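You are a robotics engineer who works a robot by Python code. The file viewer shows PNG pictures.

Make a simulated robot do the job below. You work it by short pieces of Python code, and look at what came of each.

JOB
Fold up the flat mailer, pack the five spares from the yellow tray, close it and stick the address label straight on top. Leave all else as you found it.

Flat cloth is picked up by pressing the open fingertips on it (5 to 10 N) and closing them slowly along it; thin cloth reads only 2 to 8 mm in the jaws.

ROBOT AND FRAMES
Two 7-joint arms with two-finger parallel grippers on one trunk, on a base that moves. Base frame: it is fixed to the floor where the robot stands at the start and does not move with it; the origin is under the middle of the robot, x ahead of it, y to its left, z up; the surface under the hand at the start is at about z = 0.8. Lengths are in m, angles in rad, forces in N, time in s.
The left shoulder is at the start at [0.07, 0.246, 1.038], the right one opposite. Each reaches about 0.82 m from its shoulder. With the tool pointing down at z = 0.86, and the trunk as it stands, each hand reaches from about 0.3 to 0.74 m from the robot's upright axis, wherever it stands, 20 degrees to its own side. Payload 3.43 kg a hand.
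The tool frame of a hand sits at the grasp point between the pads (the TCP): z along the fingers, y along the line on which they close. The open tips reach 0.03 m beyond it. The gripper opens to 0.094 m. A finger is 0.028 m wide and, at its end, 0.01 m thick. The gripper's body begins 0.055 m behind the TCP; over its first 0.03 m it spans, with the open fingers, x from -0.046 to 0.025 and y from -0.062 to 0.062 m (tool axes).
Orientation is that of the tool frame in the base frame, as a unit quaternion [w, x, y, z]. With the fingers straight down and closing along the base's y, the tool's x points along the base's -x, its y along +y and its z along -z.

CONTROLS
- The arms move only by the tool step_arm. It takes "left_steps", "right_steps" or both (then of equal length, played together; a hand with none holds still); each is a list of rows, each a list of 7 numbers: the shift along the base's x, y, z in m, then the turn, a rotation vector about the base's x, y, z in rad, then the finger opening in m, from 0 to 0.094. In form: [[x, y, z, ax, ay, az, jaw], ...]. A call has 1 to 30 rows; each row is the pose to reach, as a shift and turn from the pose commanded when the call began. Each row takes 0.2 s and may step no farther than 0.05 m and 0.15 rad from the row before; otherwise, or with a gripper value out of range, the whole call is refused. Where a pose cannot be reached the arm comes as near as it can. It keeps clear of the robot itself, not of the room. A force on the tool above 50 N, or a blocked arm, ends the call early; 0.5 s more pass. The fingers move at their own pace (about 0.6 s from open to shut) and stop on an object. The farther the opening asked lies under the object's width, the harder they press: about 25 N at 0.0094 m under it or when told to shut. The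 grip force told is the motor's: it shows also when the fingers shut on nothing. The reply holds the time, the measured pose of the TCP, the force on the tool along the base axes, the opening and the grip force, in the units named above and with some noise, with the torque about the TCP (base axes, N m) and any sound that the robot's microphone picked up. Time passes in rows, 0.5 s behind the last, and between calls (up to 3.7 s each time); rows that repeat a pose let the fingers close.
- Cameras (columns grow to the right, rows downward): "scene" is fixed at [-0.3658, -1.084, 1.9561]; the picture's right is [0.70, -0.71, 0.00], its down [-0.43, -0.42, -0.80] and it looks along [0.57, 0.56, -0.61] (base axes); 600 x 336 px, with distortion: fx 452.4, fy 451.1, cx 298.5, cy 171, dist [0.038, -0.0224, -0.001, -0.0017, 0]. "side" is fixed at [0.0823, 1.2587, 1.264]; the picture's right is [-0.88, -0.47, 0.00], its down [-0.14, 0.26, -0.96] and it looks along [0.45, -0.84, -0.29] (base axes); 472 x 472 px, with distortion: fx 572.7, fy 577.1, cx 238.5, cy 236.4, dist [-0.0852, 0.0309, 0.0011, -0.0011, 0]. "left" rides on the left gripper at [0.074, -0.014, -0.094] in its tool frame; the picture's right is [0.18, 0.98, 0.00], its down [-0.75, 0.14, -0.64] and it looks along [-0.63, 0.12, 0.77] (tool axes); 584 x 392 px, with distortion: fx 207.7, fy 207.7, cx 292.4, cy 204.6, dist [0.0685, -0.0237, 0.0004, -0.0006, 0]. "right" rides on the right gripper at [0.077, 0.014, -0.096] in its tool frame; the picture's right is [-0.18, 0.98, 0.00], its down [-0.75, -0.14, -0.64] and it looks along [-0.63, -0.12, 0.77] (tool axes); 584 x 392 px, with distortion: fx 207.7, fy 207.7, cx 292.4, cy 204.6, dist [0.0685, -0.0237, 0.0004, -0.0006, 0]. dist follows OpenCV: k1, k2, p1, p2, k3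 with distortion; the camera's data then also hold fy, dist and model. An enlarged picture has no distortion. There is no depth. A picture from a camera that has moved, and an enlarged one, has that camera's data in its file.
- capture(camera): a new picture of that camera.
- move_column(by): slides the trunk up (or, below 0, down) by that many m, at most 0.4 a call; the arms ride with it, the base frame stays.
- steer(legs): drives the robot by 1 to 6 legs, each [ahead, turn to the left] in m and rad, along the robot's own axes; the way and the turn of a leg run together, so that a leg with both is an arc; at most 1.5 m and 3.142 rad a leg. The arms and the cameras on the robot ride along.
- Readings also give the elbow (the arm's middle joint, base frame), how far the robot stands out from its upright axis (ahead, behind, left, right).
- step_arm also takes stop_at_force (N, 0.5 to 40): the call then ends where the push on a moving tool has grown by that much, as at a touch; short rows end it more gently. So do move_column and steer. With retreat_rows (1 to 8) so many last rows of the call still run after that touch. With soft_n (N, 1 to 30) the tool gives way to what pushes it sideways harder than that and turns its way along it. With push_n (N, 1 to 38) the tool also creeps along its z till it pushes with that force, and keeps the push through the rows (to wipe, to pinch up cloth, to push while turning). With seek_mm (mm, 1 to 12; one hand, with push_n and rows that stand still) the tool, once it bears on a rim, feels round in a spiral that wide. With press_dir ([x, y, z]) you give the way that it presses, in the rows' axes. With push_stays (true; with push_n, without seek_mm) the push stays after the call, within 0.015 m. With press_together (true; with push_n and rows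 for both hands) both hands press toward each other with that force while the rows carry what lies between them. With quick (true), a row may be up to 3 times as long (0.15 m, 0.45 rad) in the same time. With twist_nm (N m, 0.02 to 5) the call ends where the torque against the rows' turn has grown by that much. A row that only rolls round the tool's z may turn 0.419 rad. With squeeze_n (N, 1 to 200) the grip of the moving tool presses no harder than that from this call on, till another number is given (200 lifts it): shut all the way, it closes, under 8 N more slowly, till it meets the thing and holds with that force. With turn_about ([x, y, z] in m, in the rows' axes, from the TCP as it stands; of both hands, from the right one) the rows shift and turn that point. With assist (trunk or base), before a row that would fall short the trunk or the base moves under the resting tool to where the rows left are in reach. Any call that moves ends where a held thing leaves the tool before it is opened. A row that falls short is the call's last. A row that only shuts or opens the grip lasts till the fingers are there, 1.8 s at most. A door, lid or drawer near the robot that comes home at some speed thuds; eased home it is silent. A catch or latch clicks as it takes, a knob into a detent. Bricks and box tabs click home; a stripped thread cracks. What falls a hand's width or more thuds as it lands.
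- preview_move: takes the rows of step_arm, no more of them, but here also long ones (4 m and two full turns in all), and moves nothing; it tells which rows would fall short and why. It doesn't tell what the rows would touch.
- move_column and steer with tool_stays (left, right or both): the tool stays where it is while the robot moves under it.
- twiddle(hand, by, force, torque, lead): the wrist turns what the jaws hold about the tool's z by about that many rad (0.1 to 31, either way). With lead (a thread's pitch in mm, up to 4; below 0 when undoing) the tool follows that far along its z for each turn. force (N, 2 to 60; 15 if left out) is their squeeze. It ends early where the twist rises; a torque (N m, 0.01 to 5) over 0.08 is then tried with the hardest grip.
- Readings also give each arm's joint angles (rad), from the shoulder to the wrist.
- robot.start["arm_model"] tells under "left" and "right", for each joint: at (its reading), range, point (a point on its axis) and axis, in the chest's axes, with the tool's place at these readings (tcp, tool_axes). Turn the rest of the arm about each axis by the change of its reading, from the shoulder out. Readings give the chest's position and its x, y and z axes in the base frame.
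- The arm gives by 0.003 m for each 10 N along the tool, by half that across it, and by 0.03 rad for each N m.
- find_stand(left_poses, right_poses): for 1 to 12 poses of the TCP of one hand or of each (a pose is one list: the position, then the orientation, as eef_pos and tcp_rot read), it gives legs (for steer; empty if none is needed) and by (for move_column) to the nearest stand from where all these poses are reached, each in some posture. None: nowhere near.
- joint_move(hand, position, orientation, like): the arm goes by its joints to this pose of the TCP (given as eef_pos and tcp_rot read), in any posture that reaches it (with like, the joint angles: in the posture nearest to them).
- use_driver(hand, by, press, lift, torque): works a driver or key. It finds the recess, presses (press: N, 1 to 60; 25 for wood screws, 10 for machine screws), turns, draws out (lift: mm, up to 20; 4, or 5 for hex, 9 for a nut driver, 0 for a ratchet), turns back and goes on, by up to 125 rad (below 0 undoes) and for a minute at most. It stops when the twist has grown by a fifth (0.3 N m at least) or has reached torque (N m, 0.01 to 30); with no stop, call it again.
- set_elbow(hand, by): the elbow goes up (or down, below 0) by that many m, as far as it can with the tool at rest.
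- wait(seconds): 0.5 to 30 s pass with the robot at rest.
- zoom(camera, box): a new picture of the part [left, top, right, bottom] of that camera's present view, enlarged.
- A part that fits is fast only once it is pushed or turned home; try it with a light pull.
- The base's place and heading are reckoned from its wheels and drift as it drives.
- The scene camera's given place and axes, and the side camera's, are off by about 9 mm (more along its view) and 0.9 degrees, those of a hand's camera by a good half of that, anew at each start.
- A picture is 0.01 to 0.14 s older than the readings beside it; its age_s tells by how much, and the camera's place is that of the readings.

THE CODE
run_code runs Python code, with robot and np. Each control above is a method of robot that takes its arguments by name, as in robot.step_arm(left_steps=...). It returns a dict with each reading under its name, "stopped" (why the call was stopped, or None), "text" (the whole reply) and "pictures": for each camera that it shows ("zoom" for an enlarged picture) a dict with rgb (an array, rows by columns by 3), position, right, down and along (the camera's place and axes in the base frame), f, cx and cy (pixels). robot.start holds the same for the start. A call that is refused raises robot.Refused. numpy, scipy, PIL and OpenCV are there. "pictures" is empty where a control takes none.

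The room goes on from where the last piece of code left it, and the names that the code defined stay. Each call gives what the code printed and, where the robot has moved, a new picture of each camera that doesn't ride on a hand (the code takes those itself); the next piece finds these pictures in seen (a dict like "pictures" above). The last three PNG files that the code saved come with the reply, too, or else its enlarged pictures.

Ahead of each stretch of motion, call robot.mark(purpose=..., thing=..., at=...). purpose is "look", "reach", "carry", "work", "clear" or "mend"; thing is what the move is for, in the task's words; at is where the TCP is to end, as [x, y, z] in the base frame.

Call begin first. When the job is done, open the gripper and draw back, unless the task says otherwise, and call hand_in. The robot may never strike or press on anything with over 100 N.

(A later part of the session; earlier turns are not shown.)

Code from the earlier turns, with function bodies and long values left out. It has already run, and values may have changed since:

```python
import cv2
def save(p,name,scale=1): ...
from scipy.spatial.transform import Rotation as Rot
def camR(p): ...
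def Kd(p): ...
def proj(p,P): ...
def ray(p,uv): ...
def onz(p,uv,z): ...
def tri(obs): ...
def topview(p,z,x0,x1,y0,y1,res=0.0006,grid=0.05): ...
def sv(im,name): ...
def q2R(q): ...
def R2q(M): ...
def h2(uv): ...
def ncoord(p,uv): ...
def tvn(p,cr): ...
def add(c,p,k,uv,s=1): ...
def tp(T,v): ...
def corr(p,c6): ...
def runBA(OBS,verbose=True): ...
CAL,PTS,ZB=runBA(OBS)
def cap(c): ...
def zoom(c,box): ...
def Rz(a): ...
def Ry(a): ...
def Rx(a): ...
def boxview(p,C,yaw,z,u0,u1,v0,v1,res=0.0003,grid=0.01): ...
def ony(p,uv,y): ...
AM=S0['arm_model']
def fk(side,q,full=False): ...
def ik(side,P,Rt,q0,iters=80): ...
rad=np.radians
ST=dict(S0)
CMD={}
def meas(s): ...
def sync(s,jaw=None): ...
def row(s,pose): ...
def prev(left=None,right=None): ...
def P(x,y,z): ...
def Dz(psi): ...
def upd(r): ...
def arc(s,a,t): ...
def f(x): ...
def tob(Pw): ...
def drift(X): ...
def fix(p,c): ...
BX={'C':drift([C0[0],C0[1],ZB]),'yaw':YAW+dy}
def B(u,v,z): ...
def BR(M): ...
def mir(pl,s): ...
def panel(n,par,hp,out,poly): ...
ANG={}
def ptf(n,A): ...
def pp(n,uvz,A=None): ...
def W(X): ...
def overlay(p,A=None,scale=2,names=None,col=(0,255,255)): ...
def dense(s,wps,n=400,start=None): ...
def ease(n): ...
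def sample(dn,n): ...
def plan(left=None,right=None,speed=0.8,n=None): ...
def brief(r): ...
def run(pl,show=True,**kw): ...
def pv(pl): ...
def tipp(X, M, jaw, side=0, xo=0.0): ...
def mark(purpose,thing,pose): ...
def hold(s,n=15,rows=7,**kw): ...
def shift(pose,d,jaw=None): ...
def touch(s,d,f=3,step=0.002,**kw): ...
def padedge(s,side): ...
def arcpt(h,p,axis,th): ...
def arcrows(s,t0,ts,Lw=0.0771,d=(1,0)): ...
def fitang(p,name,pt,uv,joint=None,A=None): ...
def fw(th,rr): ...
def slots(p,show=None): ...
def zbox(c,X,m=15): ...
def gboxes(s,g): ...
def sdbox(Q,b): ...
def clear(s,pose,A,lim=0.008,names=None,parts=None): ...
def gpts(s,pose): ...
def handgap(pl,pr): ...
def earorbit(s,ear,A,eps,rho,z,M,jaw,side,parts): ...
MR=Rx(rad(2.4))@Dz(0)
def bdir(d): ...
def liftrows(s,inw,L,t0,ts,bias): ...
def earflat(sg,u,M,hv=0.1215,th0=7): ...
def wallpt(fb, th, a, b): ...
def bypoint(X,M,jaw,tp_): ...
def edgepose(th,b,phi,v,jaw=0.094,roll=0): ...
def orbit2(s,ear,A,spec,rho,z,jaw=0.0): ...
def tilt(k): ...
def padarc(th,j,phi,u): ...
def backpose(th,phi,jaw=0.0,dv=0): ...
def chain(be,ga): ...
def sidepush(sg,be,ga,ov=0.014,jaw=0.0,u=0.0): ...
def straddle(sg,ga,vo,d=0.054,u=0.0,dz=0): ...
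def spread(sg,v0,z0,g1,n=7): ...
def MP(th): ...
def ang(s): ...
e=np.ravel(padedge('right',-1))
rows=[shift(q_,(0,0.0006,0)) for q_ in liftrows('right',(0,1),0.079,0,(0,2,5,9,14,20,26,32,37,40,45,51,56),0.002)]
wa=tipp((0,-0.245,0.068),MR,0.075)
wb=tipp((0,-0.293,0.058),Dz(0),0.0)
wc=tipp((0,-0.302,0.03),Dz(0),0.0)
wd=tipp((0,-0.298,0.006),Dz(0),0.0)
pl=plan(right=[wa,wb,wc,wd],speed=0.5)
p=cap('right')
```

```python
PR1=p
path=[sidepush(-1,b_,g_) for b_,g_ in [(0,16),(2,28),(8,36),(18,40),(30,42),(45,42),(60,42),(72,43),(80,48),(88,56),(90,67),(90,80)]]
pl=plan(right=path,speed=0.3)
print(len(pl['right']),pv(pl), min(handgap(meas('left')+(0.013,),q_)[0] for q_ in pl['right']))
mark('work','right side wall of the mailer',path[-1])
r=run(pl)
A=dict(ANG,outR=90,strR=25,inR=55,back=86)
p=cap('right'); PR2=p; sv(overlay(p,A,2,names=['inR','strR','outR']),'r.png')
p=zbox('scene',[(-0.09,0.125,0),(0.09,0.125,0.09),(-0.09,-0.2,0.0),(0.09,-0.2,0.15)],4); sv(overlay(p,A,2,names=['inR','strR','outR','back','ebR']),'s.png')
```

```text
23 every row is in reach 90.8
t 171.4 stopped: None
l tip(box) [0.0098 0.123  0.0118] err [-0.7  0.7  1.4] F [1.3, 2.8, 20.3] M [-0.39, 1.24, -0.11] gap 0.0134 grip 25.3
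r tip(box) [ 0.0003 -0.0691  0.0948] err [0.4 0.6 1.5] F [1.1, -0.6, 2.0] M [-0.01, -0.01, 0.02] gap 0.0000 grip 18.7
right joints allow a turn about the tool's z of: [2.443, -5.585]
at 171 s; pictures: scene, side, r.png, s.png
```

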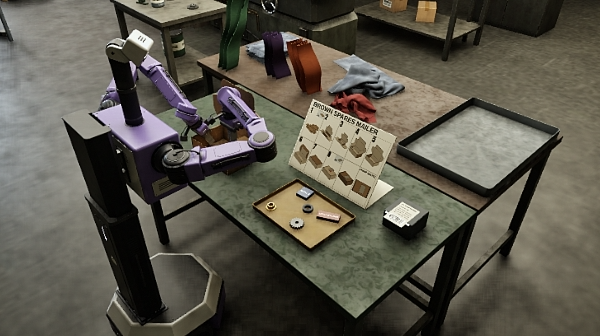

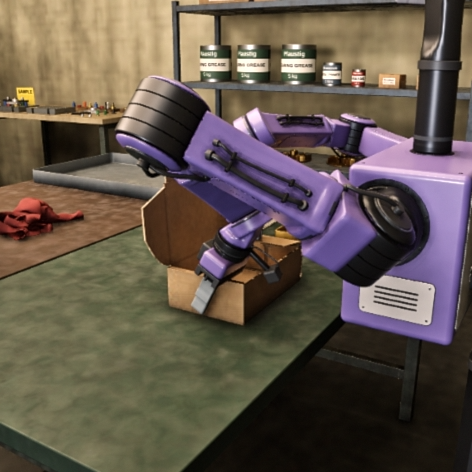

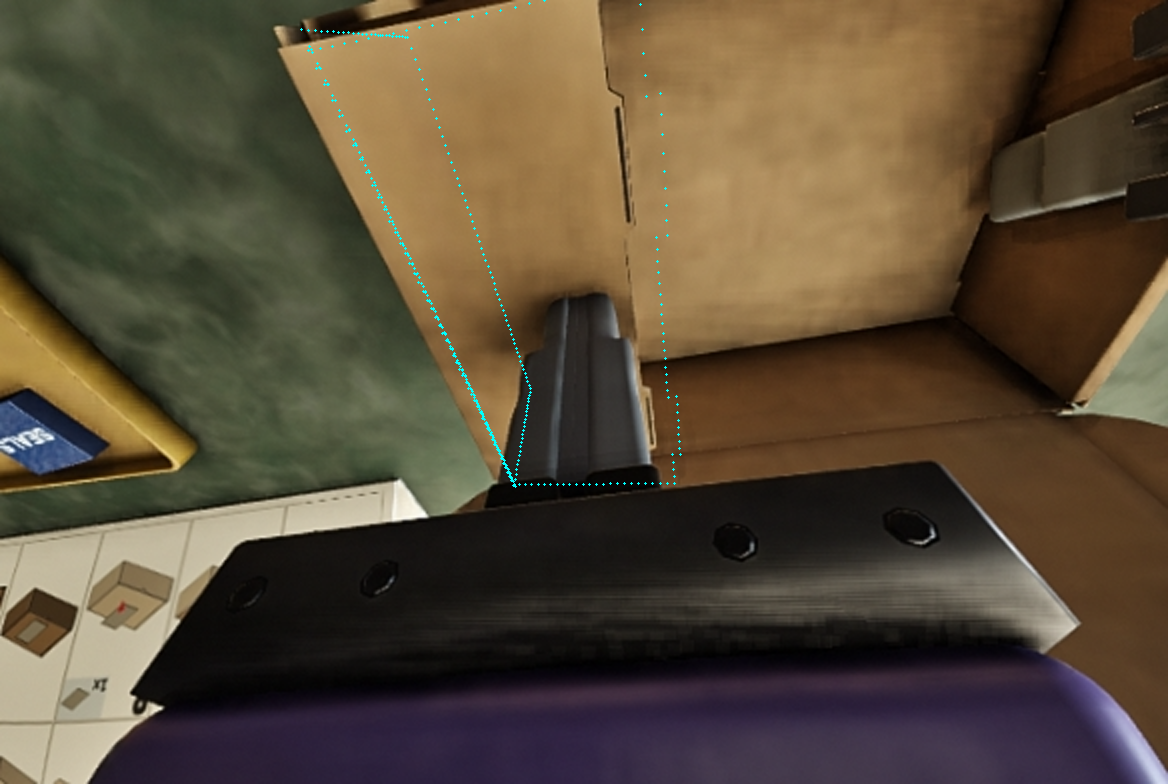

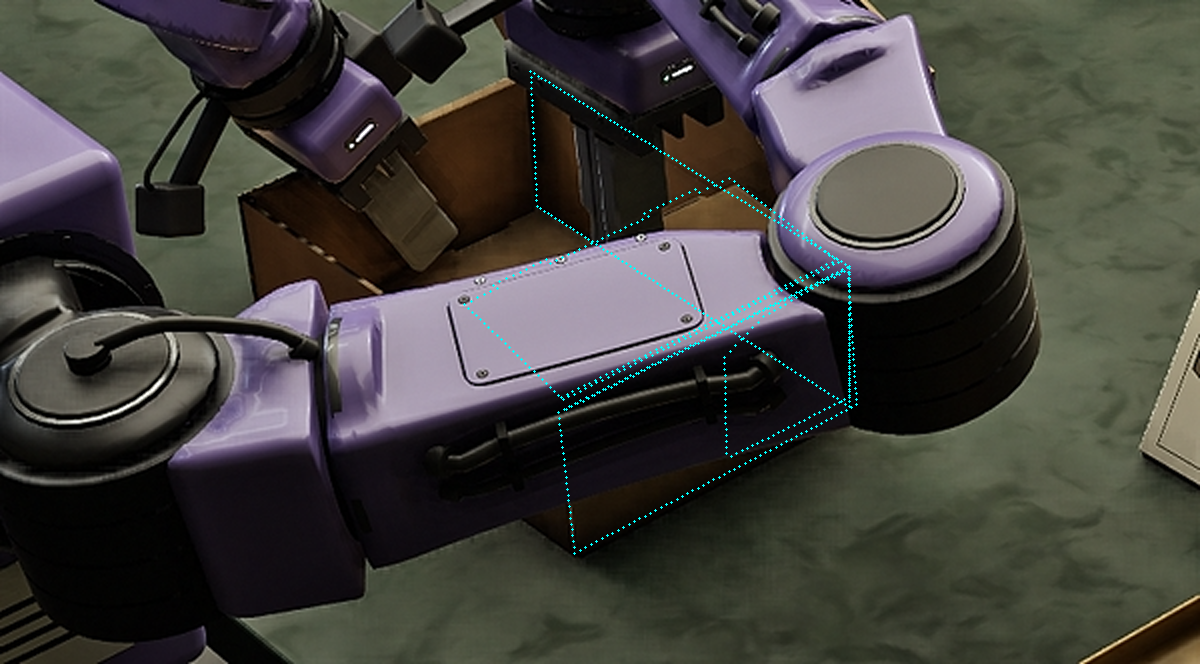

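```python
rows=spread(-1,0.0698,0.0925,0.072)
st_=[straddle(-1,g_,vo) for g_,vo in [(92,.141),(100,.139),(110,.136),(122,.133),(134,.1315),(146,.131),(156,.1305)]]
mark('work','right inner wall of the mailer',st_[-1])
r=run({'right':rows})
p=cap('right'); sv(overlay(p,dict(ANG,outR=88,strR=27,inR=58,back=86),2,names=['inR','strR','outR']),'r.png')
for q_ in st_: print(tob(q_[0]+0.03*q_[1][:,2])[0].round(4),round(q_[2],4))
```

```text
t 173.2 stopped: None
l tip(box) [0.0096 0.123  0.0116] err [-0.8  0.7  1.3] F [0.9, 3.0, 20.1] M [-0.27, 1.44, -0.22] gap 0.0134 grip 25.1
r tip(box) [-0.0005 -0.1056  0.0878] err [-0.4  0.1 -0.7] F [-0.3, -0.2, 1.2] M [0.08, 0.0, 0.03] gap 0.0716 grip 0.3
right joints allow a turn about the tool's z of: [2.443, -5.585]
[ 0.     -0.1036  0.0803] 0.0748
[ 0.     -0.1027  0.0725] 0.0725
[ 0.     -0.1022  0.0629] 0.0677
[-0.     -0.1028  0.0521] 0.0603
[ 0.     -0.1053  0.0424] 0.0524
[-0.     -0.1092  0.0343] 0.0437
[ 0.     -0.1129  0.029 ] 0.0352
at 173 s; pictures: scene, side, r.png
```

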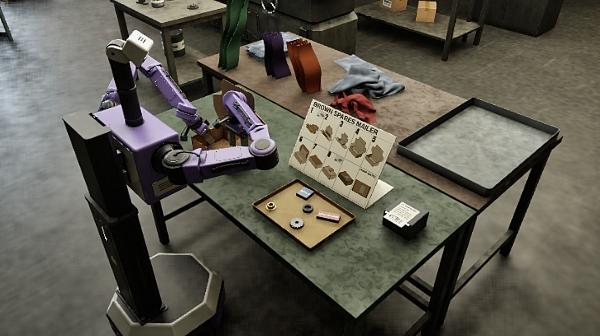

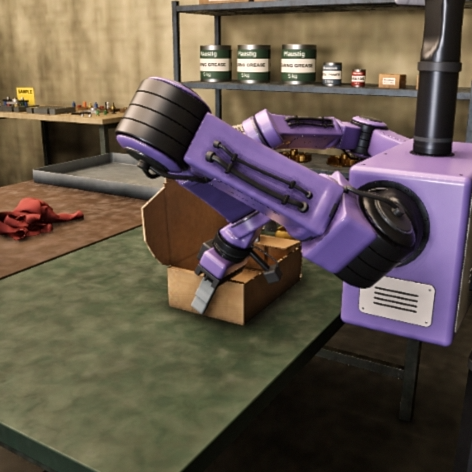

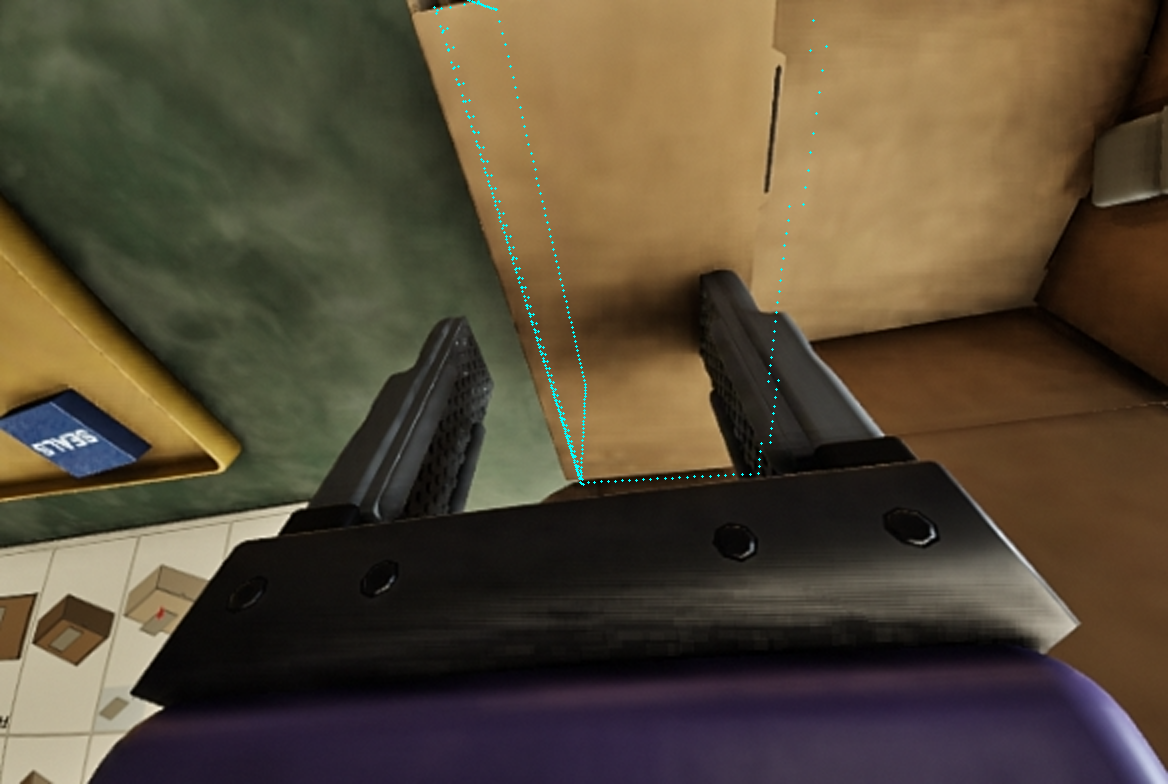

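```python
qa=tipp((0.004,-0.1165,0.024),MP(8),0.029); qb=tipp((0.009,-0.1215,0.020),Rx(rad(-1.5))@MP(20),0.021); qc=tipp((0.011,-0.1245,0.0175),Rx(rad(-3))@MP(29),0.020)
pa=plan(right=st_,speed=0.17)['right']
keep=CMD['right']; CMD['right']=st_[-1]; pb=plan(right=[qa,qb,qc],speed=0.55)['right']; CMD['right']=keep
rows=pa+pb+[(qc[0],qc[1],0.0)]
print(len(rows),pv({'right':rows}))
mark('work','right inner wall of the mailer',qc)
r=run({'right':rows}); print(ang('right'))
p=zoom('right',[200,60,400,260]); save(p,'a.png',2)
p=zbox('scene',[(-0.09,0.125,0),(0.09,0.125,0.09),(-0.09,-0.2,0.0),(0.09,-0.2,0.15)],4); save(p,'s.png',2)
```

```text
19 every row is in reach
t 177.6 stopped: None
l tip(box) [0.0095 0.1235 0.0116] err [-0.9  1.1  1.3] F [0.4, 3.3, 18.7] M [-0.32, 0.63, 0.09] gap 0.0134 grip 24.9
r tip(box) [ 0.0094 -0.1225  0.0182] err [-1.4  1.4  0.8] F [-1.6, -2.0, 2.9] M [0.81, 0.14, 0.22] gap 0.0147 grip 24.8
right joints allow a turn about the tool's z of: [0.873, -5.061]
('z', array([ 0.4808, -0.0261, -0.8764]), 'y', array([-0.0038,  0.9995, -0.0319]), 'roll(tip out +v) -1.50', 'yaw 0.22')
at 178 s; pictures: scene, side, a.png, s.png
```

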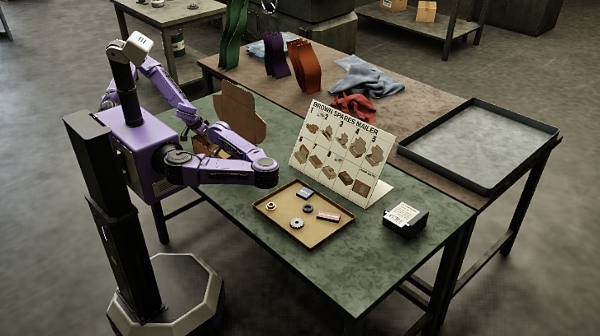

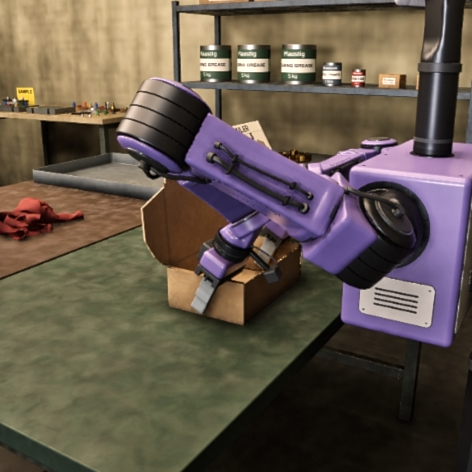

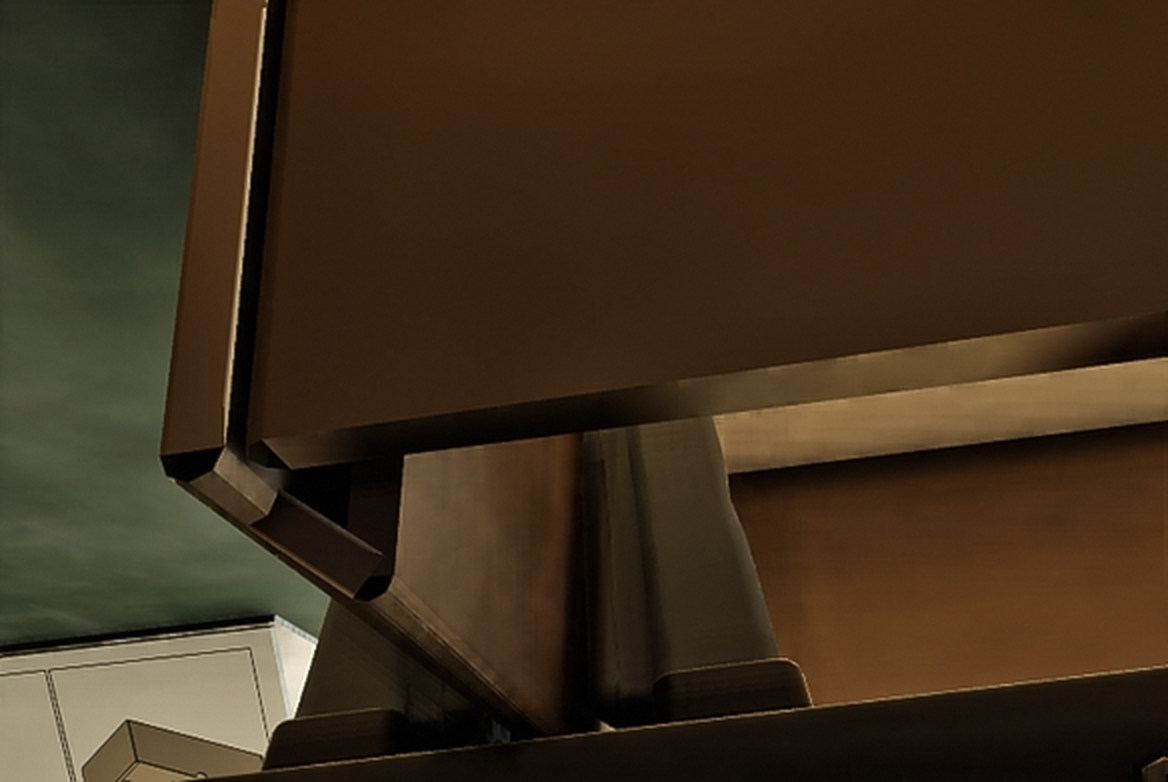

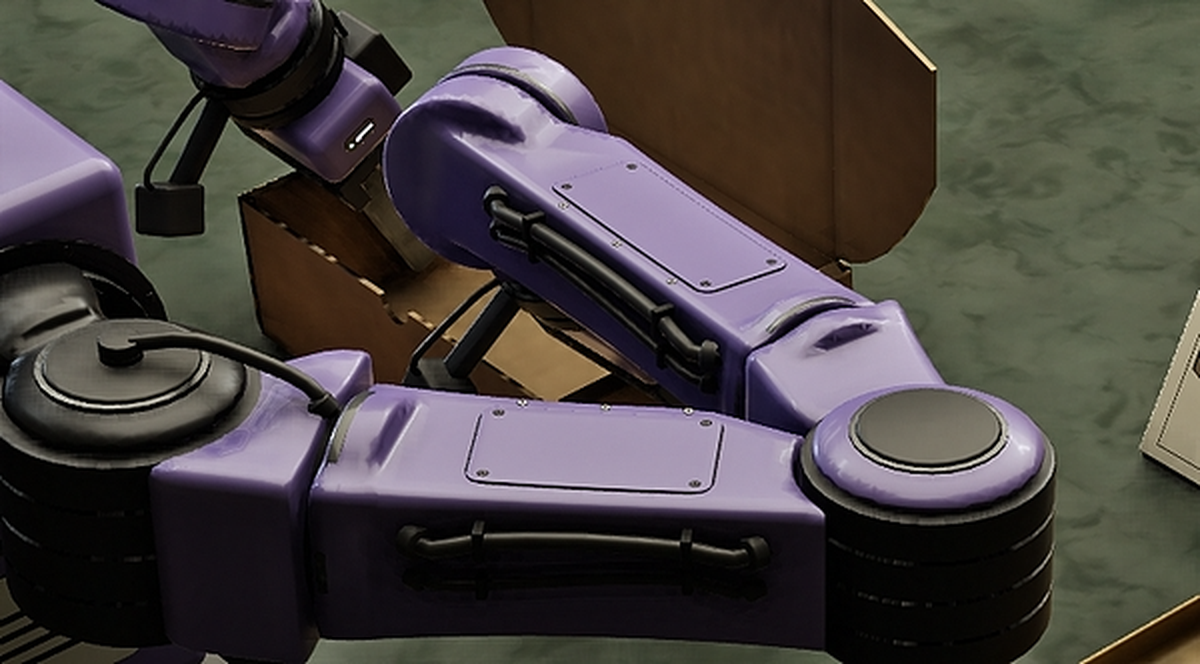

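```python
qr=tipp((0.011,-0.1265,0.0175),Rx(rad(-3))@MP(30),0.0)
rows=plan(right=[qr],n=2)['right']+[qr]*9
mark('work','top of the right inner wall',shift(qr,(0,0,-0.007)))
r=run({'right':rows},push_n=37,press_dir=[0,0,-1],push_stays=True,squeeze_n=13); print(ang('right'))
p=zoom('right',[200,60,400,260]); save(p,'a.png',2)
```

```text
t 181.3 stopped: None
l tip(box) [0.0081 0.1228 0.0106] err [-2.2  0.5  0.3] F [4.4, 1.4, 18.8] M [-0.39, 1.81, -0.21] gap 0.0134 grip 24.8
r tip(box) [ 0.0102 -0.1241  0.0135] err [0. 0. 0.] F [2.4, 1.3, 33.7] M [0.45, 0.92, -0.03] gap 0.0144 grip 11.9
left_mean force: [3.54, 0.48, 18.25]
right_mean force: [2.38, 1.51, 33.82]
right joints allow a turn about the tool's z of: [0.873, -5.061]
heard: click, click
('z', array([ 0.4845, -0.028 , -0.8743]), 'y', array([ 0.004 ,  0.9995, -0.0298]), 'roll(tip out +v) -1.61', 'yaw -0.23')
at 181 s; pictures: scene, side, a.png
```

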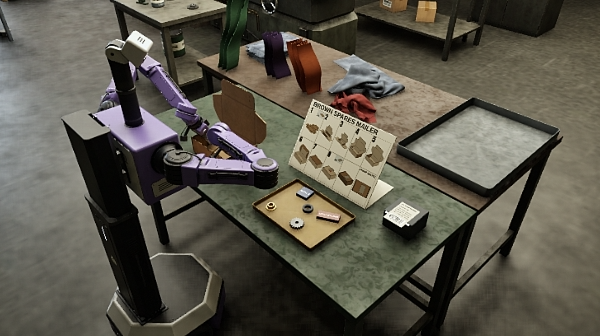

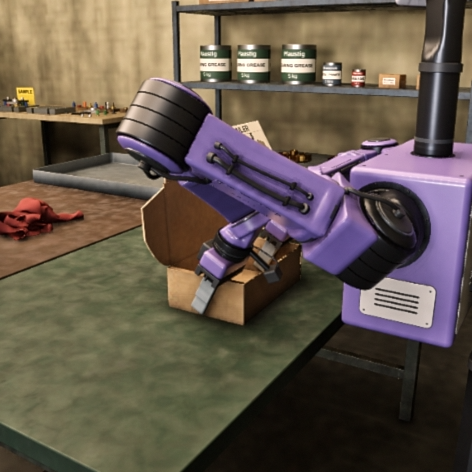

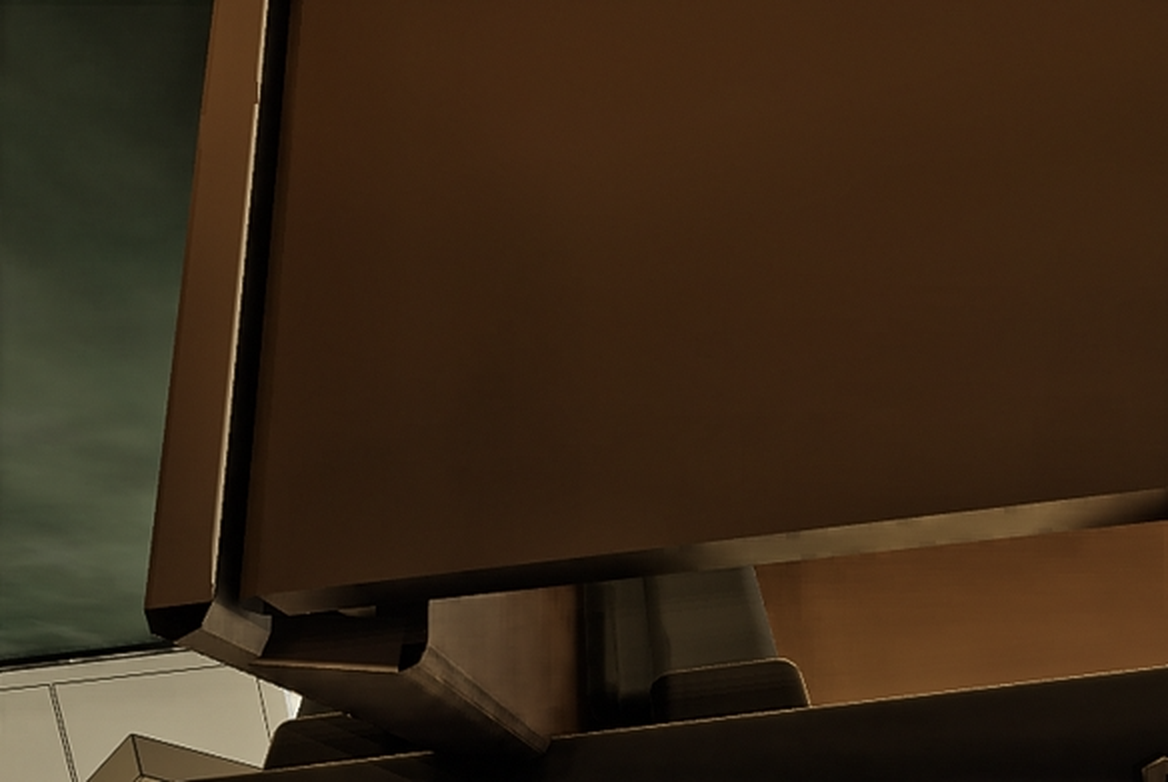

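```python
print({k:np.round(v,4).tolist() for k,v in PTS.items()})
ZT=zoom('scene',[255,178,355,240]); save(ZT,'a.png',2)
im=topview(ZT,0.815,0.44,0.72,-0.40,-0.04) if False else None
save(PR1,'b.png',2)
```

```text
{'BeBR': [0.7284, 0.0982, 0.8014], 'BfL': [0.4446, 0.4341, 0.8011], 'BfR': [0.435, 0.1871, 0.8014], 'BiLF': [0.6846, 0.5856, 0.8014], 'BiLN': [0.5334, 0.5914, 0.8014], 'BiRF': [0.6613, 0.0166, 0.8014], 'BiRN': [0.5101, 0.0223, 0.8017], 'BsLF': [0.6458, 0.421, 0.8013], 'BsLN': [0.5597, 0.4251, 0.8014], 'BsRF': [0.6361, 0.1835, 0.8015], 'BsRN': [0.5494, 0.1863, 0.8014], 'Bst': [0.6208, 0.4123, 0.8014], 'Bst2': [0.9458, 0.2088, 0.8009], 'bush': [0.4968, -0.1022, 0.8179], 'gear': [0.4981, -0.2396, 0.814], 'lFL': [0.8002, -0.4836, 0.873], 'lFR': [0.7977, -0.5594, 0.8732], 'lNL': [0.6863, -0.4806, 0.8724], 'lNR': [0.6845, -0.5567, 0.8728], 'pFm': [0.641, -0.3279, 0.8151], 'pFp': [0.6037, -0.2529, 0.8149], 'pNm': [0.6094, -0.3434, 0.8157], 'pNp': [0.5719, -0.2691, 0.8154]}
at 181 s; pictures: a.png, b.png
```

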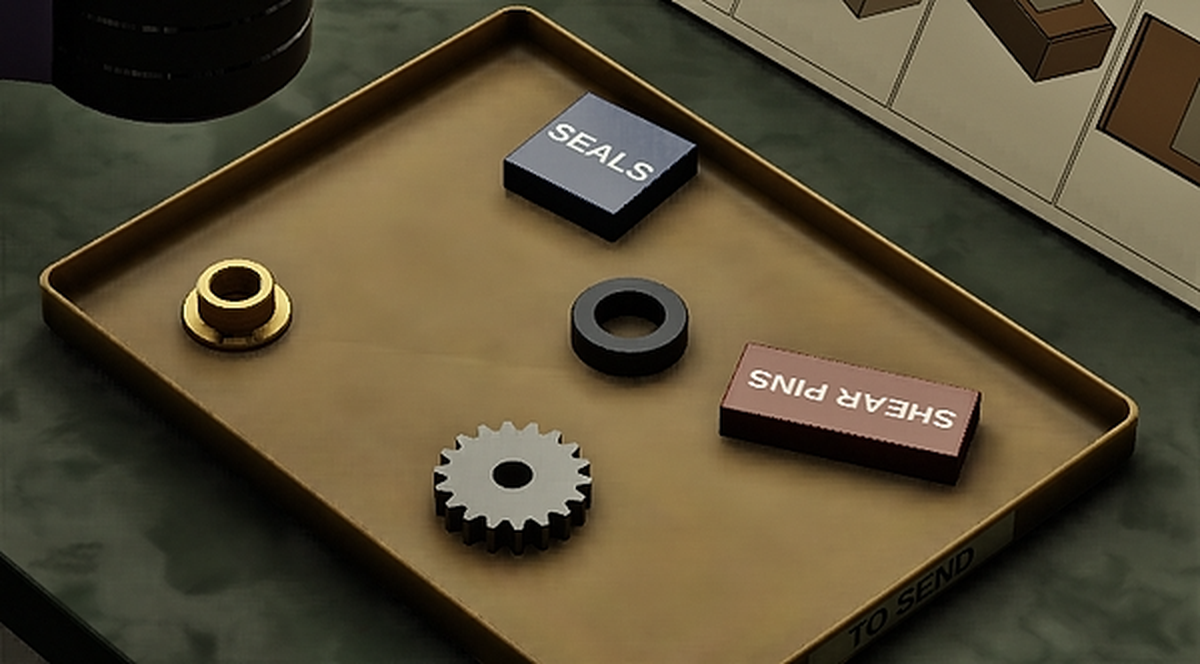

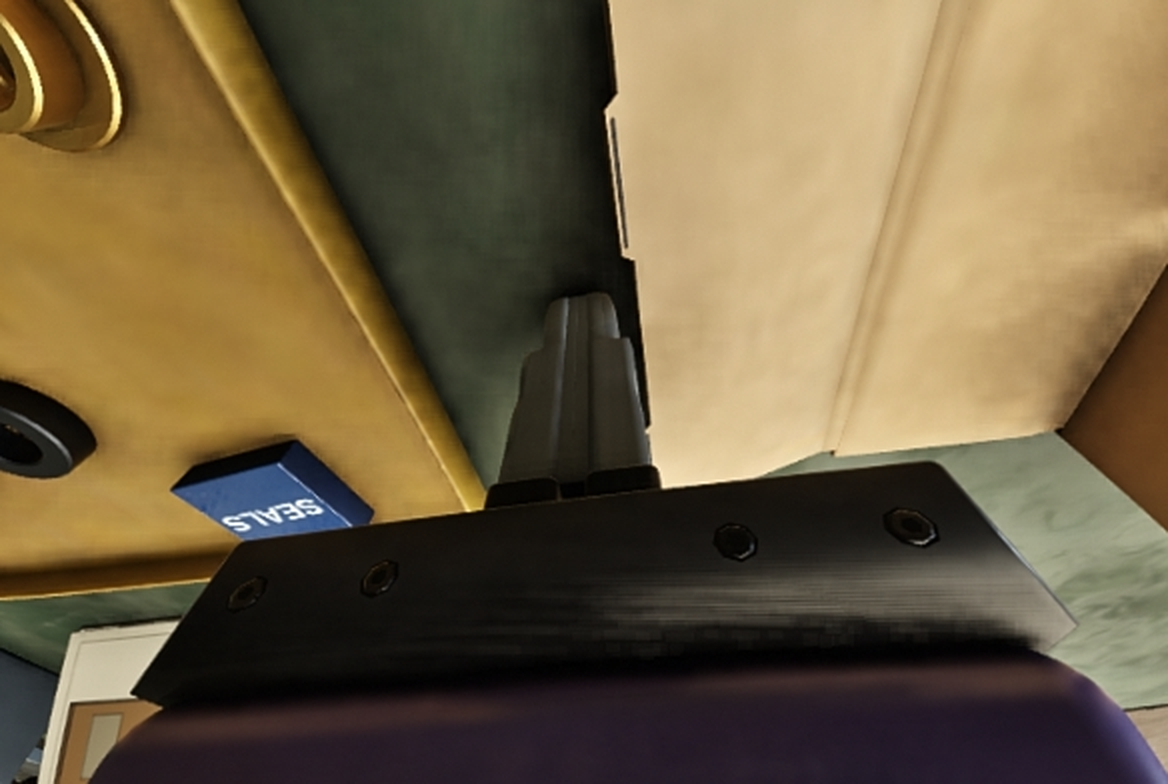

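```python
def H(*a): return (np.array(a,float).reshape(-1,2)+0.5)/2-0.5
# check against earlier triangulated points
for k in('bush','gear','pFm','pFp','pNm','pNp'):
    print(k,drift(PTS[k]).round(4),((proj(ZT,drift(PTS[k])[None])[0]+0.5)*2-0.5).round(0))
# blue box corners, scene + right cam
print('blue near-left',tri([(ZT,H(503,161)),(PR1,H(281,453))]))
print('blue near-right',tri([(ZT,H(611,216)),(PR1,H(171,490))]))
print('blue far-left',tri([(ZT,H(590,93)),(PR1,H(352,528))]))
for nm,uv,z in(('blue',H(503,161,611,216,698,146,590,93),0.8165),('blue bottom',H(503,188,612,242,698,173),0.8035),('red',H(720,404,748,343,981,391,960,454),0.8168),('red bot',H(720,436,958,486),0.8035),
               ('ring',H(570,314,689,314,630,278,630,352),0.8165),('gear',H(433,475,592,475,512,421,512,531,512,474),0.8155),('bush',H(197,280,275,280,236,259,236,304),0.8195),('flange',H(180,313,293,313,236,347),0.8065)):
    X=onz(ZT,uv,z); print(nm,X.round(4).tolist(),'c',X.mean(0).round(4),'d',np.linalg.norm(X-np.roll(X,-1,0),axis=1).round(4))
```

```text
bush [ 0.4964 -0.1022  0.8195] [236. 285.]
gear [ 0.4982 -0.2396  0.8156] [514. 476.]
pFm [ 0.6414 -0.3274  0.8167] [981. 393.]
pFp [ 0.6039 -0.2525  0.8165] [749. 344.]
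pNm [ 0.6099 -0.343   0.8173] [956. 457.]
pNp [ 0.5721 -0.2688  0.817 ] [723. 409.]
blue near-left (array([ 0.6146, -0.1178,  0.8134]), [0.0025, 0.0025])
blue near-right (array([ 0.6206, -0.1686,  0.815 ]), [0.0008, 0.0008])
blue far-left (array([ 0.6627, -0.1164,  0.816 ]), [0.0035, 0.0035])
blue [[0.6153, -0.1192, 0.8165], [0.6204, -0.1694, 0.8165], [0.6722, -0.1648, 0.8165], [0.6668, -0.1144, 0.8165]] c [ 0.6437 -0.1419  0.8165] d [0.0505 0.052  0.0507 0.0518]
blue bottom [[0.6153, -0.1191, 0.8035], [0.6212, -0.1693, 0.8035], [0.6724, -0.165, 0.8035]] c [ 0.6363 -0.1512  0.8035] d [0.0505 0.0513 0.0732]
red [[0.5733, -0.2664, 0.8168], [0.6037, -0.252, 0.8168], [0.642, -0.327, 0.8168], [0.6123, -0.3426, 0.8168]] c [ 0.6078 -0.297   0.8168] d [0.0336 0.0842 0.0335 0.0855]
red bot [[0.5721, -0.268, 0.8035], [0.6109, -0.3438, 0.8035]] c [ 0.5915 -0.3059  0.8035] d [0.0851 0.0851]
ring [[0.5711, -0.1961, 0.8165], [0.6007, -0.2264, 0.8165], [0.6002, -0.198, 0.8165], [0.5713, -0.2253, 0.8165]] c [ 0.5858 -0.2114  0.8165] d [0.0423 0.0284 0.0397 0.0291]
gear [[0.4792, -0.2195, 0.8155], [0.5173, -0.2584, 0.8155], [0.5175, -0.2198, 0.8155], [0.4786, -0.2581, 0.8155], [0.4985, -0.2385, 0.8155]] c [ 0.4982 -0.2389  0.8155] d [0.0544 0.0386 0.0546 0.0279 0.027 ]
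bush [[0.4885, -0.0903, 0.8195], [0.508, -0.1103, 0.8195], [0.5061, -0.0919, 0.8195], [0.4894, -0.1098, 0.8195]] c [ 0.498  -0.1006  0.8195] d [0.0279 0.0185 0.0245 0.0195]
flange [[0.4818, -0.0879, 0.8065], [0.5102, -0.1168, 0.8065], [0.4834, -0.1156, 0.8065]] c [ 0.4918 -0.1068  0.8065] d [0.0406 0.0268 0.0278]
at 181 s; pictures: none, as the robot has not moved
```

```python
for s in('left','right'): print(s,np.round(AM[s]['range'],2).tolist(),ST[s+'_joint angles'])
def chest():
    return np.array(ST['chest position'],float),np.array(ST['chest axes'],float).T
print([k for k in ST])
def flappose(sg,A,s_tip=0.108,w=0.054,dl=0.0,camout=True,jaw=0.0,back=0.0):
    n='dfL' if sg>0 else 'dfR'; Rm,t=ptf(n,A)
    z=np.array([-np.cos(rad(dl)),-sg*np.sin(rad(dl)),0]); x=np.array([-np.sin(rad(dl)),sg*np.cos(rad(dl)),0])*(1 if camout else -1)
    M=np.c_[x,np.cross(z,x),z]; X=np.array([0.158+s_tip,sg*(0.116+w),-0.0015])-back*z
    return tipp(Rm@X+t,Rm@M,jaw)
def ikw(side,pose,q0,db=(0,0,0)):
    c,Rc=chest(); return ik(side,Rc.T@(pose[0]-c-Rc@np.array(db,float)),Rc.T@pose[1],q0)
seqA=[dict(ANG,back=86,lid=0,dfL=f,dfR=f) for f in(0,25,50,75,100)]+[dict(ANG,back=90,lid=l,dfL=100,dfR=100) for l in(0,15,30,45)]
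for side,sg in(('left',1),('right',-1)):
  for camout,dl in((True,0),(True,10),(False,20)):
    q=np.array(ST[side+'_joint angles']); 
    # approach by interpolating yaw
    tgt=flappose(sg,seqA[0],dl=dl,camout=camout); cur=meas(side)
    rv=Rot.from_matrix(tgt[1]@cur[1].T).as_rotvec()
    for f in np.linspace(0,1,12): q,e=ikw(side,(cur[0]+f*(tgt[0]-cur[0]),Rot.from_rotvec(rv*f).as_matrix()@cur[1]),q,(-0.10*f,0,0))
    print(side,camout,dl)
    for A_ in seqA:
        q,e=ikw(side,flappose(sg,A_,dl=dl,camout=camout),q,(-0.10,0,0)); print('   ',A_['dfL'],A_['lid'],q.round(2),round(e,4))
```

```text
left [[-1.15, 2.97], [-0.4, 2.57], [-2.57, 2.57], [0.03, 2.51], [-2.86, 2.86], [-2.86, 2.86], [-3.0, 3.0]] [2.288, 0.63, 0.836, 2.41, 0.913, 1.243, -1.684]
right [[-1.15, 2.97], [-0.4, 2.57], [-2.57, 2.57], [0.03, 2.51], [-2.86, 2.86], [-2.86, 2.86], [-3.0, 3.0]] [1.496, 0.895, 1.532, 2.419, -1.585, -1.869, 2.11]
['stopped', 'text', 'clock', 'left_eef_pos', 'left_tcp_rot', 'left_contact_force', 'left_moment', 'left_finger_gap', 'left_gripper_force', 'left_joint angles', 'left_elbow', 'right_eef_pos', 'right_tcp_rot', 'right_contact_force', 'right_moment', 'right_finger_gap', 'right_gripper_force', 'right_joint angles', 'right_elbow', 'trunk travel left (down, up)', 'robot x, y, heading', 'stands out', 'chest position', 'chest axes', 'pictures', 'arm_model', "left joints allow a turn about the tool's z of", "right joints allow a turn about the tool's z of", 'left_mean force', 'left_still pressing with', 'right_mean force', 'stopped in row 5 (right hand)', 'stopped in row 8 (right hand)', 'right_still pressing with', 'stopped in row 5 (left hand)', 'stopped in row 6 (left hand)', 'heard']
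left True 0
    0 0 [ 2.92  0.21  0.18  1.87  1.42  0.26 -2.97] 0.3625
    25 0 [ 2.85  0.74  0.45  1.84  1.42  1.15 -2.97] 0.3738
    50 0 [ 2.5   0.83  0.92  1.67  1.46  1.62 -2.97] 0.2555
    75 0 [ 2.21  0.57  1.16  1.45  1.5   1.85 -2.97] 0.0773
    100 0 [ 2.17  0.35  1.14  1.23  1.55  2.01 -2.85] 0.0
    100 0 [ 2.2   0.42  1.17  1.39  1.53  1.92 -2.71] 0.0
    100 15 [ 2.25  0.6   1.2   1.8   1.38  1.66 -2.34] 0.0
    100 30 [ 2.29  0.69  1.16  2.13  1.12  1.5  -1.98] 0.0
    100 45 [ 2.31  0.68  1.04  2.37  0.71  1.46 -1.6 ] 0.0
left True 10
    0 0 [ 2.93  0.39  0.16  1.89  1.46  0.26 -2.97] 0.3641
    25 0 [ 2.86  0.78  0.41  1.88  1.46  1.01 -2.97] 0.3364
    50 0 [ 2.52  0.87  0.9   1.75  1.47  1.47 -2.97] 0.2114
    75 0 [ 2.24  0.59  1.16  1.54  1.49  1.74 -2.97] 0.0347
    100 0 [ 2.22  0.42  1.15  1.42  1.49  1.84 -2.65] 0.0
    100 0 [ 2.25  0.48  1.17  1.57  1.45  1.77 -2.53] 0.0
    100 15 [ 2.31  0.62  1.17  1.94  1.25  1.57 -2.16] 0.0
    100 30 [ 2.35  0.67  1.09  2.24  0.93  1.47 -1.78] 0.0
    100 45 [ 2.36  0.58  0.95  2.44  0.48  1.54 -1.4 ] 0.0
left False 20
    0 0 [ 2.12  0.51  1.06  1.07  1.85  1.84 -1.67] 0.0
    25 0 [ 2.23  0.65  1.05  1.39  1.82  1.6  -0.99] 0.0
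    50 0 [ 2.33  0.67  1.02  1.6   1.74  1.48 -0.35] 0.0001
    75 0 [2.4  0.57 0.98 1.67 1.66 1.46 0.22] 0.0001
    100 0 [2.42 0.4  0.95 1.6  1.63 1.54 0.68] 0.0
    100 0 [2.47 0.44 0.95 1.73 1.58 1.47 0.8 ] 0.0
    100 15 [2.58 0.5  0.91 2.07 1.33 1.27 1.24] 0.0
    100 30 [2.64 0.45 0.82 2.33 0.92 1.23 1.74] 0.0001
    100 45 [2.61 0.23 0.73 2.47 0.44 1.43 2.19] 0.0001
right True 0
    0 0 [ 1.77  0.36  1.76  0.92 -0.51 -2.55  0.03] 0.0001
    25 0 [ 1.85  0.44  1.61  1.09 -0.44 -2.42  0.46] 0.0
    50 0 [ 1.94  0.47  1.49  1.19 -0.4  -2.3   0.87] 0.0
    75 0 [ 2.03  0.44  1.37  1.23 -0.36 -2.19  1.27] 0.0
    100 0 [ 2.1   0.36  1.25  1.21 -0.31 -2.09  1.65] 0.0
    100 0 [ 2.13  0.44  1.26  1.37 -0.42 -1.99  1.68] 0.0
    100 15 [ 2.18  0.63  1.28  1.79 -0.79 -1.71  1.78] 0.0
    100 30 [ 2.21  0.74  1.23  2.12 -1.18 -1.54  1.98] 0.0
    100 45 [ 2.19  0.78  1.13  2.37 -1.63 -1.51  2.3 ] 0.0
right True 10
    0 0 [ 1.74  0.44  1.82  0.96 -0.51 -2.41 -0.07] 0.0001
    25 0 [ 1.79  0.57  1.72  1.22 -0.56 -2.24  0.37] 0.0
    50 0 [ 1.88  0.61  1.61  1.39 -0.6  -2.11  0.82] 0.0
    75 0 [ 1.98  0.57  1.49  1.45 -0.61 -2.03  1.28] 0.0
    100 0 [ 2.08  0.46  1.36  1.41 -0.57 -1.99  1.72] 0.0
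    100 0 [ 2.09  0.53  1.36  1.55 -0.66 -1.92  1.76] 0.0
    100 15 [ 2.12  0.68  1.36  1.94 -1.01 -1.72  1.92] 0.0
    100 30 [ 2.13  0.77  1.29  2.24 -1.4  -1.63  2.16] 0.0
    100 45 [ 2.08  0.77  1.16  2.45 -1.83 -1.7   2.5 ] 0.0
right False 20
    0 0 [ 1.85  0.53  1.56  0.99 -0.37 -2.11  2.82] 0.0001
    25 0 [ 2.29  0.59  0.92  1.34 -0.26 -1.56  2.97] 0.0
    50 0 [ 2.71  0.19  0.3   1.56  0.19 -1.15  2.97] 0.0
    75 0 [ 2.86 -0.37 -0.05  1.67  0.87 -1.12  2.97] 0.0108
    100 0 [ 2.94 -0.37 -0.02  1.9   0.97 -0.81  2.97] 0.1008
    100 0 [ 2.94 -0.37  0.    1.92  0.96 -0.74  2.97] 0.0896
    100 15 [ 2.94 -0.37  0.14  2.02  0.87 -0.34  2.97] 0.072
    100 30 [2.93 0.16 0.59 2.34 1.16 0.74 1.99] 0.0001
    100 45 [ 2.84 -0.03  0.6   2.48  0.54  1.08  2.56] 0.0015
at 181 s; pictures: none, as the robot has not moved
```

```python
def wp_(X,psi,jaw): # world tip point, fingers straight down
    return (np.array([X[0],X[1],X[2]+0.03]),Dz(psi),jaw)
ITEM={'gear':dict(c=(0.498,-0.239),psi=0,w=0.0545,z=0.8065,to=(0.026,-0.008)),
      'blue':dict(c=(0.6437,-0.1419),psi=5.3,w=0.0505,z=0.8065,to=(0.022,0.064)),
      'red':dict(c=(0.6075,-0.297),psi=-63.1,w=0.034,z=0.8065,to=(0.005,-0.072)),
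      'ring':dict(c=(0.586,-0.2112),psi=0,w=0.042,z=0.8065,to=(-0.031,-0.010)),
      'bush':dict(c=(0.498,-0.1012),psi=0,w=0.028,z=0.8105,to=(-0.032,0.055))}
zl_=tob(meas('left')[0]+0.03*meas('left')[1][:,2])[0][2]; zr_=tob(meas('right')[0]+0.03*meas('right')[1][:,2])[0][2]
CMD['left']=tipp((0.011,0.1245,zl_-0.0074),Rx(rad(1.5))@MP(29),0.0)
CMD['right']=tipp((0.011,-0.1265,zr_-0.0138),Rx(rad(-3))@MP(30),0.0)
Aup=dict(ANG,back=86,front=86,outR=90,strR=90,inR=90,lid=0,dfL=0,dfR=0,tuck=0,efR=90,ebR=90,efL=90,ebL=90)
fL0=flappose(1,Aup,dl=15,camout=False)
ML0=Rz(-BX['yaw'])@fL0[1]
PARKL=tipp((0.0,0.225,0.225),ML0,0.03)
lw=[tipp((0.008,0.1228,0.02),MP(28),0.026),tipp((-0.002,0.1228,0.055),MP(22),0.026),tipp((-0.010,0.128,0.10),MP(14),0.028),tipp((-0.012,0.18,0.17),Rx(rad(-8))@Dz(35),0.03),PARKL]
it=ITEM['gear']; gh=wp_((*it['c'],0.86),0,0.078)
rw=[tipp((0.008,-0.1235,0.022),MP(28),0.026),tipp((-0.002,-0.1235,0.055),MP(22),0.026),tipp((-0.010,-0.129,0.10),MP(14),0.03),tipp((-0.03,-0.22,0.12),MP(3),0.05),wp_((0.505,-0.17,0.905),0,0.075),gh]
pl=plan(left=lw,right=rw,speed=0.8)
for s in pl: pl[s]=[(CMD[s][0],CMD[s][1],0.026)]+[(a,b,max(j,0.026)) for a,b,j in pl[s]]
for i in range(len(pl['left'])):
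    print(i,[ (tob(pl[s][i][0]+0.03*pl[s][i][1][:,2])[0].round(3),[c for c in clear(s,pl[s][i],Aup,0.003)] if i>1 else '') for s in pl])
print(pv(pl))
```

```text
0 [(array([0.011, 0.124, 0.003]), ''), (array([ 0.011, -0.126, -0.   ]), '')]
1 [(array([0.01 , 0.123, 0.012]), ''), (array([ 0.01 , -0.125,  0.01 ]), '')]
2 [(array([0.001, 0.123, 0.043]), []), (array([ 0.004, -0.123,  0.036]), [])]
3 [(array([-0.007,  0.125,  0.08 ]), []), (array([-0.004, -0.124,  0.067]), [])]
4 [(array([-0.011,  0.13 ,  0.108]), []), (array([-0.009, -0.128,  0.097]), [])]
5 [(array([-0.012,  0.138,  0.124]), []), (array([-0.016, -0.149,  0.111]), [])]
6 [(array([-0.012,  0.148,  0.137]), []), (array([-0.022, -0.181,  0.117]), [])]
7 [(array([-0.012,  0.158,  0.148]), []), (array([-0.028, -0.212,  0.12 ]), [])]
8 [(array([-0.012,  0.168,  0.157]), []), (array([-0.034, -0.244,  0.12 ]), [])]
9 [(array([-0.012,  0.176,  0.166]), []), (array([-0.041, -0.275,  0.119]), [])]
10 [(array([-0.012,  0.183,  0.174]), []), (array([-0.048, -0.307,  0.118]), [])]
11 [(array([-0.011,  0.19 ,  0.182]), []), (array([-0.055, -0.338,  0.116]), [])]
12 [(array([-0.01 ,  0.196,  0.19 ]), []), (array([-0.062, -0.37 ,  0.114]), [])]
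13 [(array([-0.008,  0.202,  0.198]), []), (array([-0.068, -0.401,  0.111]), [])]
14 [(array([-0.007,  0.208,  0.205]), []), (array([-0.074, -0.432,  0.108]), [])]
15 [(array([-0.006,  0.213,  0.211]), []), (array([-0.079, -0.464,  0.104]), [])]
16 [(array([-0.004,  0.218,  0.217]), []), (array([-0.082, -0.495,  0.096]), [])]
17 [(array([-0.002,  0.222,  0.221]), []), (array([-0.084, -0.521,  0.078]), [])]
18 [(array([-0.001,  0.224,  0.224]), []), (array([-0.085, -0.538,  0.063]), [])]
19 [(array([-0.   ,  0.225,  0.225]), []), (array([-0.086, -0.546,  0.057]), [])]
every row is in reach
at 181 s; pictures: scene, side
```

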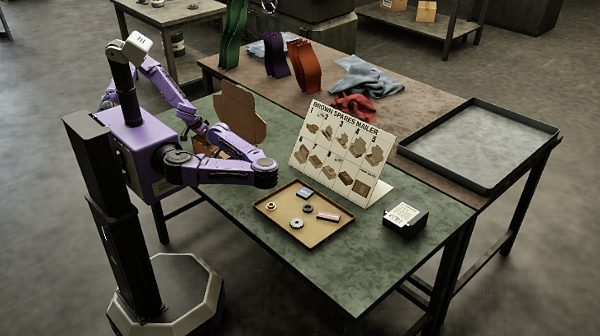

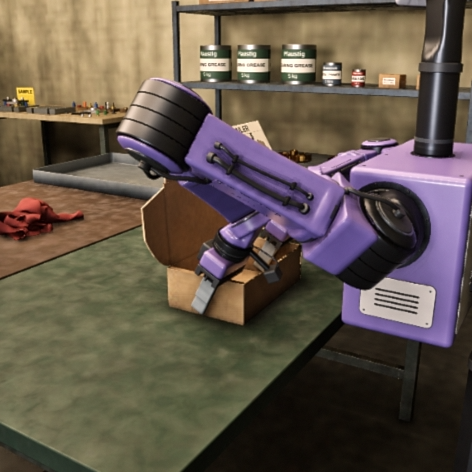

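```python
mark('reach','gear (first spare)',gh)
r=run(pl,squeeze_n=200)
p=cap('right'); PT1=p
im=cv2.resize(p['rgb'],None,fx=2,fy=2,interpolation=cv2.INTER_CUBIC)
def ringpts(c,d,z): 
    a=np.linspace(0,2*np.pi,24,endpoint=False); return np.c_[c[0]+d/2*np.cos(a),c[1]+d/2*np.sin(a),np.full(24,z)]
def rectpts(c,a,b,psi,z):
    t=np.linspace(-1,1,6); Q=np.r_[np.c_[t*a/2,t*0+b/2],np.c_[t*a/2,t*0-b/2],np.c_[t*0+a/2,t*b/2],np.c_[t*0-a/2,t*b/2]]
    return np.c_[Q,np.zeros(len(Q))]@Rz(rad(psi)).T+np.array([c[0],c[1],z])
def itempts(k):
    c=ITEM[k]['c']
    return {'gear':lambda:ringpts(c,0.0545,0.8155),'ring':lambda:ringpts(c,0.042,0.8165),'bush':lambda:ringpts(c,0.028,0.821),'blue':lambda:rectpts(c,0.052,0.0505,ITEM[k]['psi'],0.8165),'red':lambda:rectpts(c,0.085,0.034,ITEM[k]['psi'],0.8168)}[k]()
def dots(p,X,scale=2,im=None,col=(0,255,255)):
    if im is None: im=cv2.resize(p['rgb'],None,fx=scale,fy=scale,interpolation=cv2.INTER_CUBIC)
    for q_ in (proj(p,X)+0.5)*scale-0.5:
        if -10<q_[0]<3000 and -10<q_[1]<3000: cv2.circle(im,(int(round(q_[0])),int(round(q_[1]))),2,col,-1)
    return im
sv(dots(p,np.vstack([itempts(k) for k in ITEM])),'r.png')
p=zbox('side',[(-0.09,0.19,0),(0.12,0.19,0.3),(-0.09,-0.19,0.0),(0.12,-0.19,0.3)],4); PS1=p; sv(overlay(p,Aup,2,names=['front','back','outL','outR','lid','tuck','dfL','dfR']),'s.png')
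p=zbox('scene',[(-0.09,0.19,0),(0.12,0.19,0.3),(-0.09,-0.19,0.0),(0.12,-0.19,0.3)],4); PC1=p; sv(overlay(p,Aup,2,names=['front','back','outL','outR','lid','tuck','dfL','dfR']),'c.png')
```

```text
t 187.2 stopped: None
l tip(box) [-0.0018  0.2215  0.2275] err [-1.9 -3.3  2.5] F [0.4, 0.3, -0.2] M [0.0, 0.01, -0.01] gap 0.0298 grip 0.0
r tip(box) [-0.0869 -0.5468  0.0579] err [-1.2 -1.3  0.9] F [-0.1, 0.5, 0.3] M [0.02, 0.0, 0.02] gap 0.0776 grip 0.1
left joints allow a turn about the tool's z of: [1.571, -4.363]
right joints allow a turn about the tool's z of: [2.269, -4.189]
at 187 s; pictures: scene, side, r.png, s.png, c.png
```

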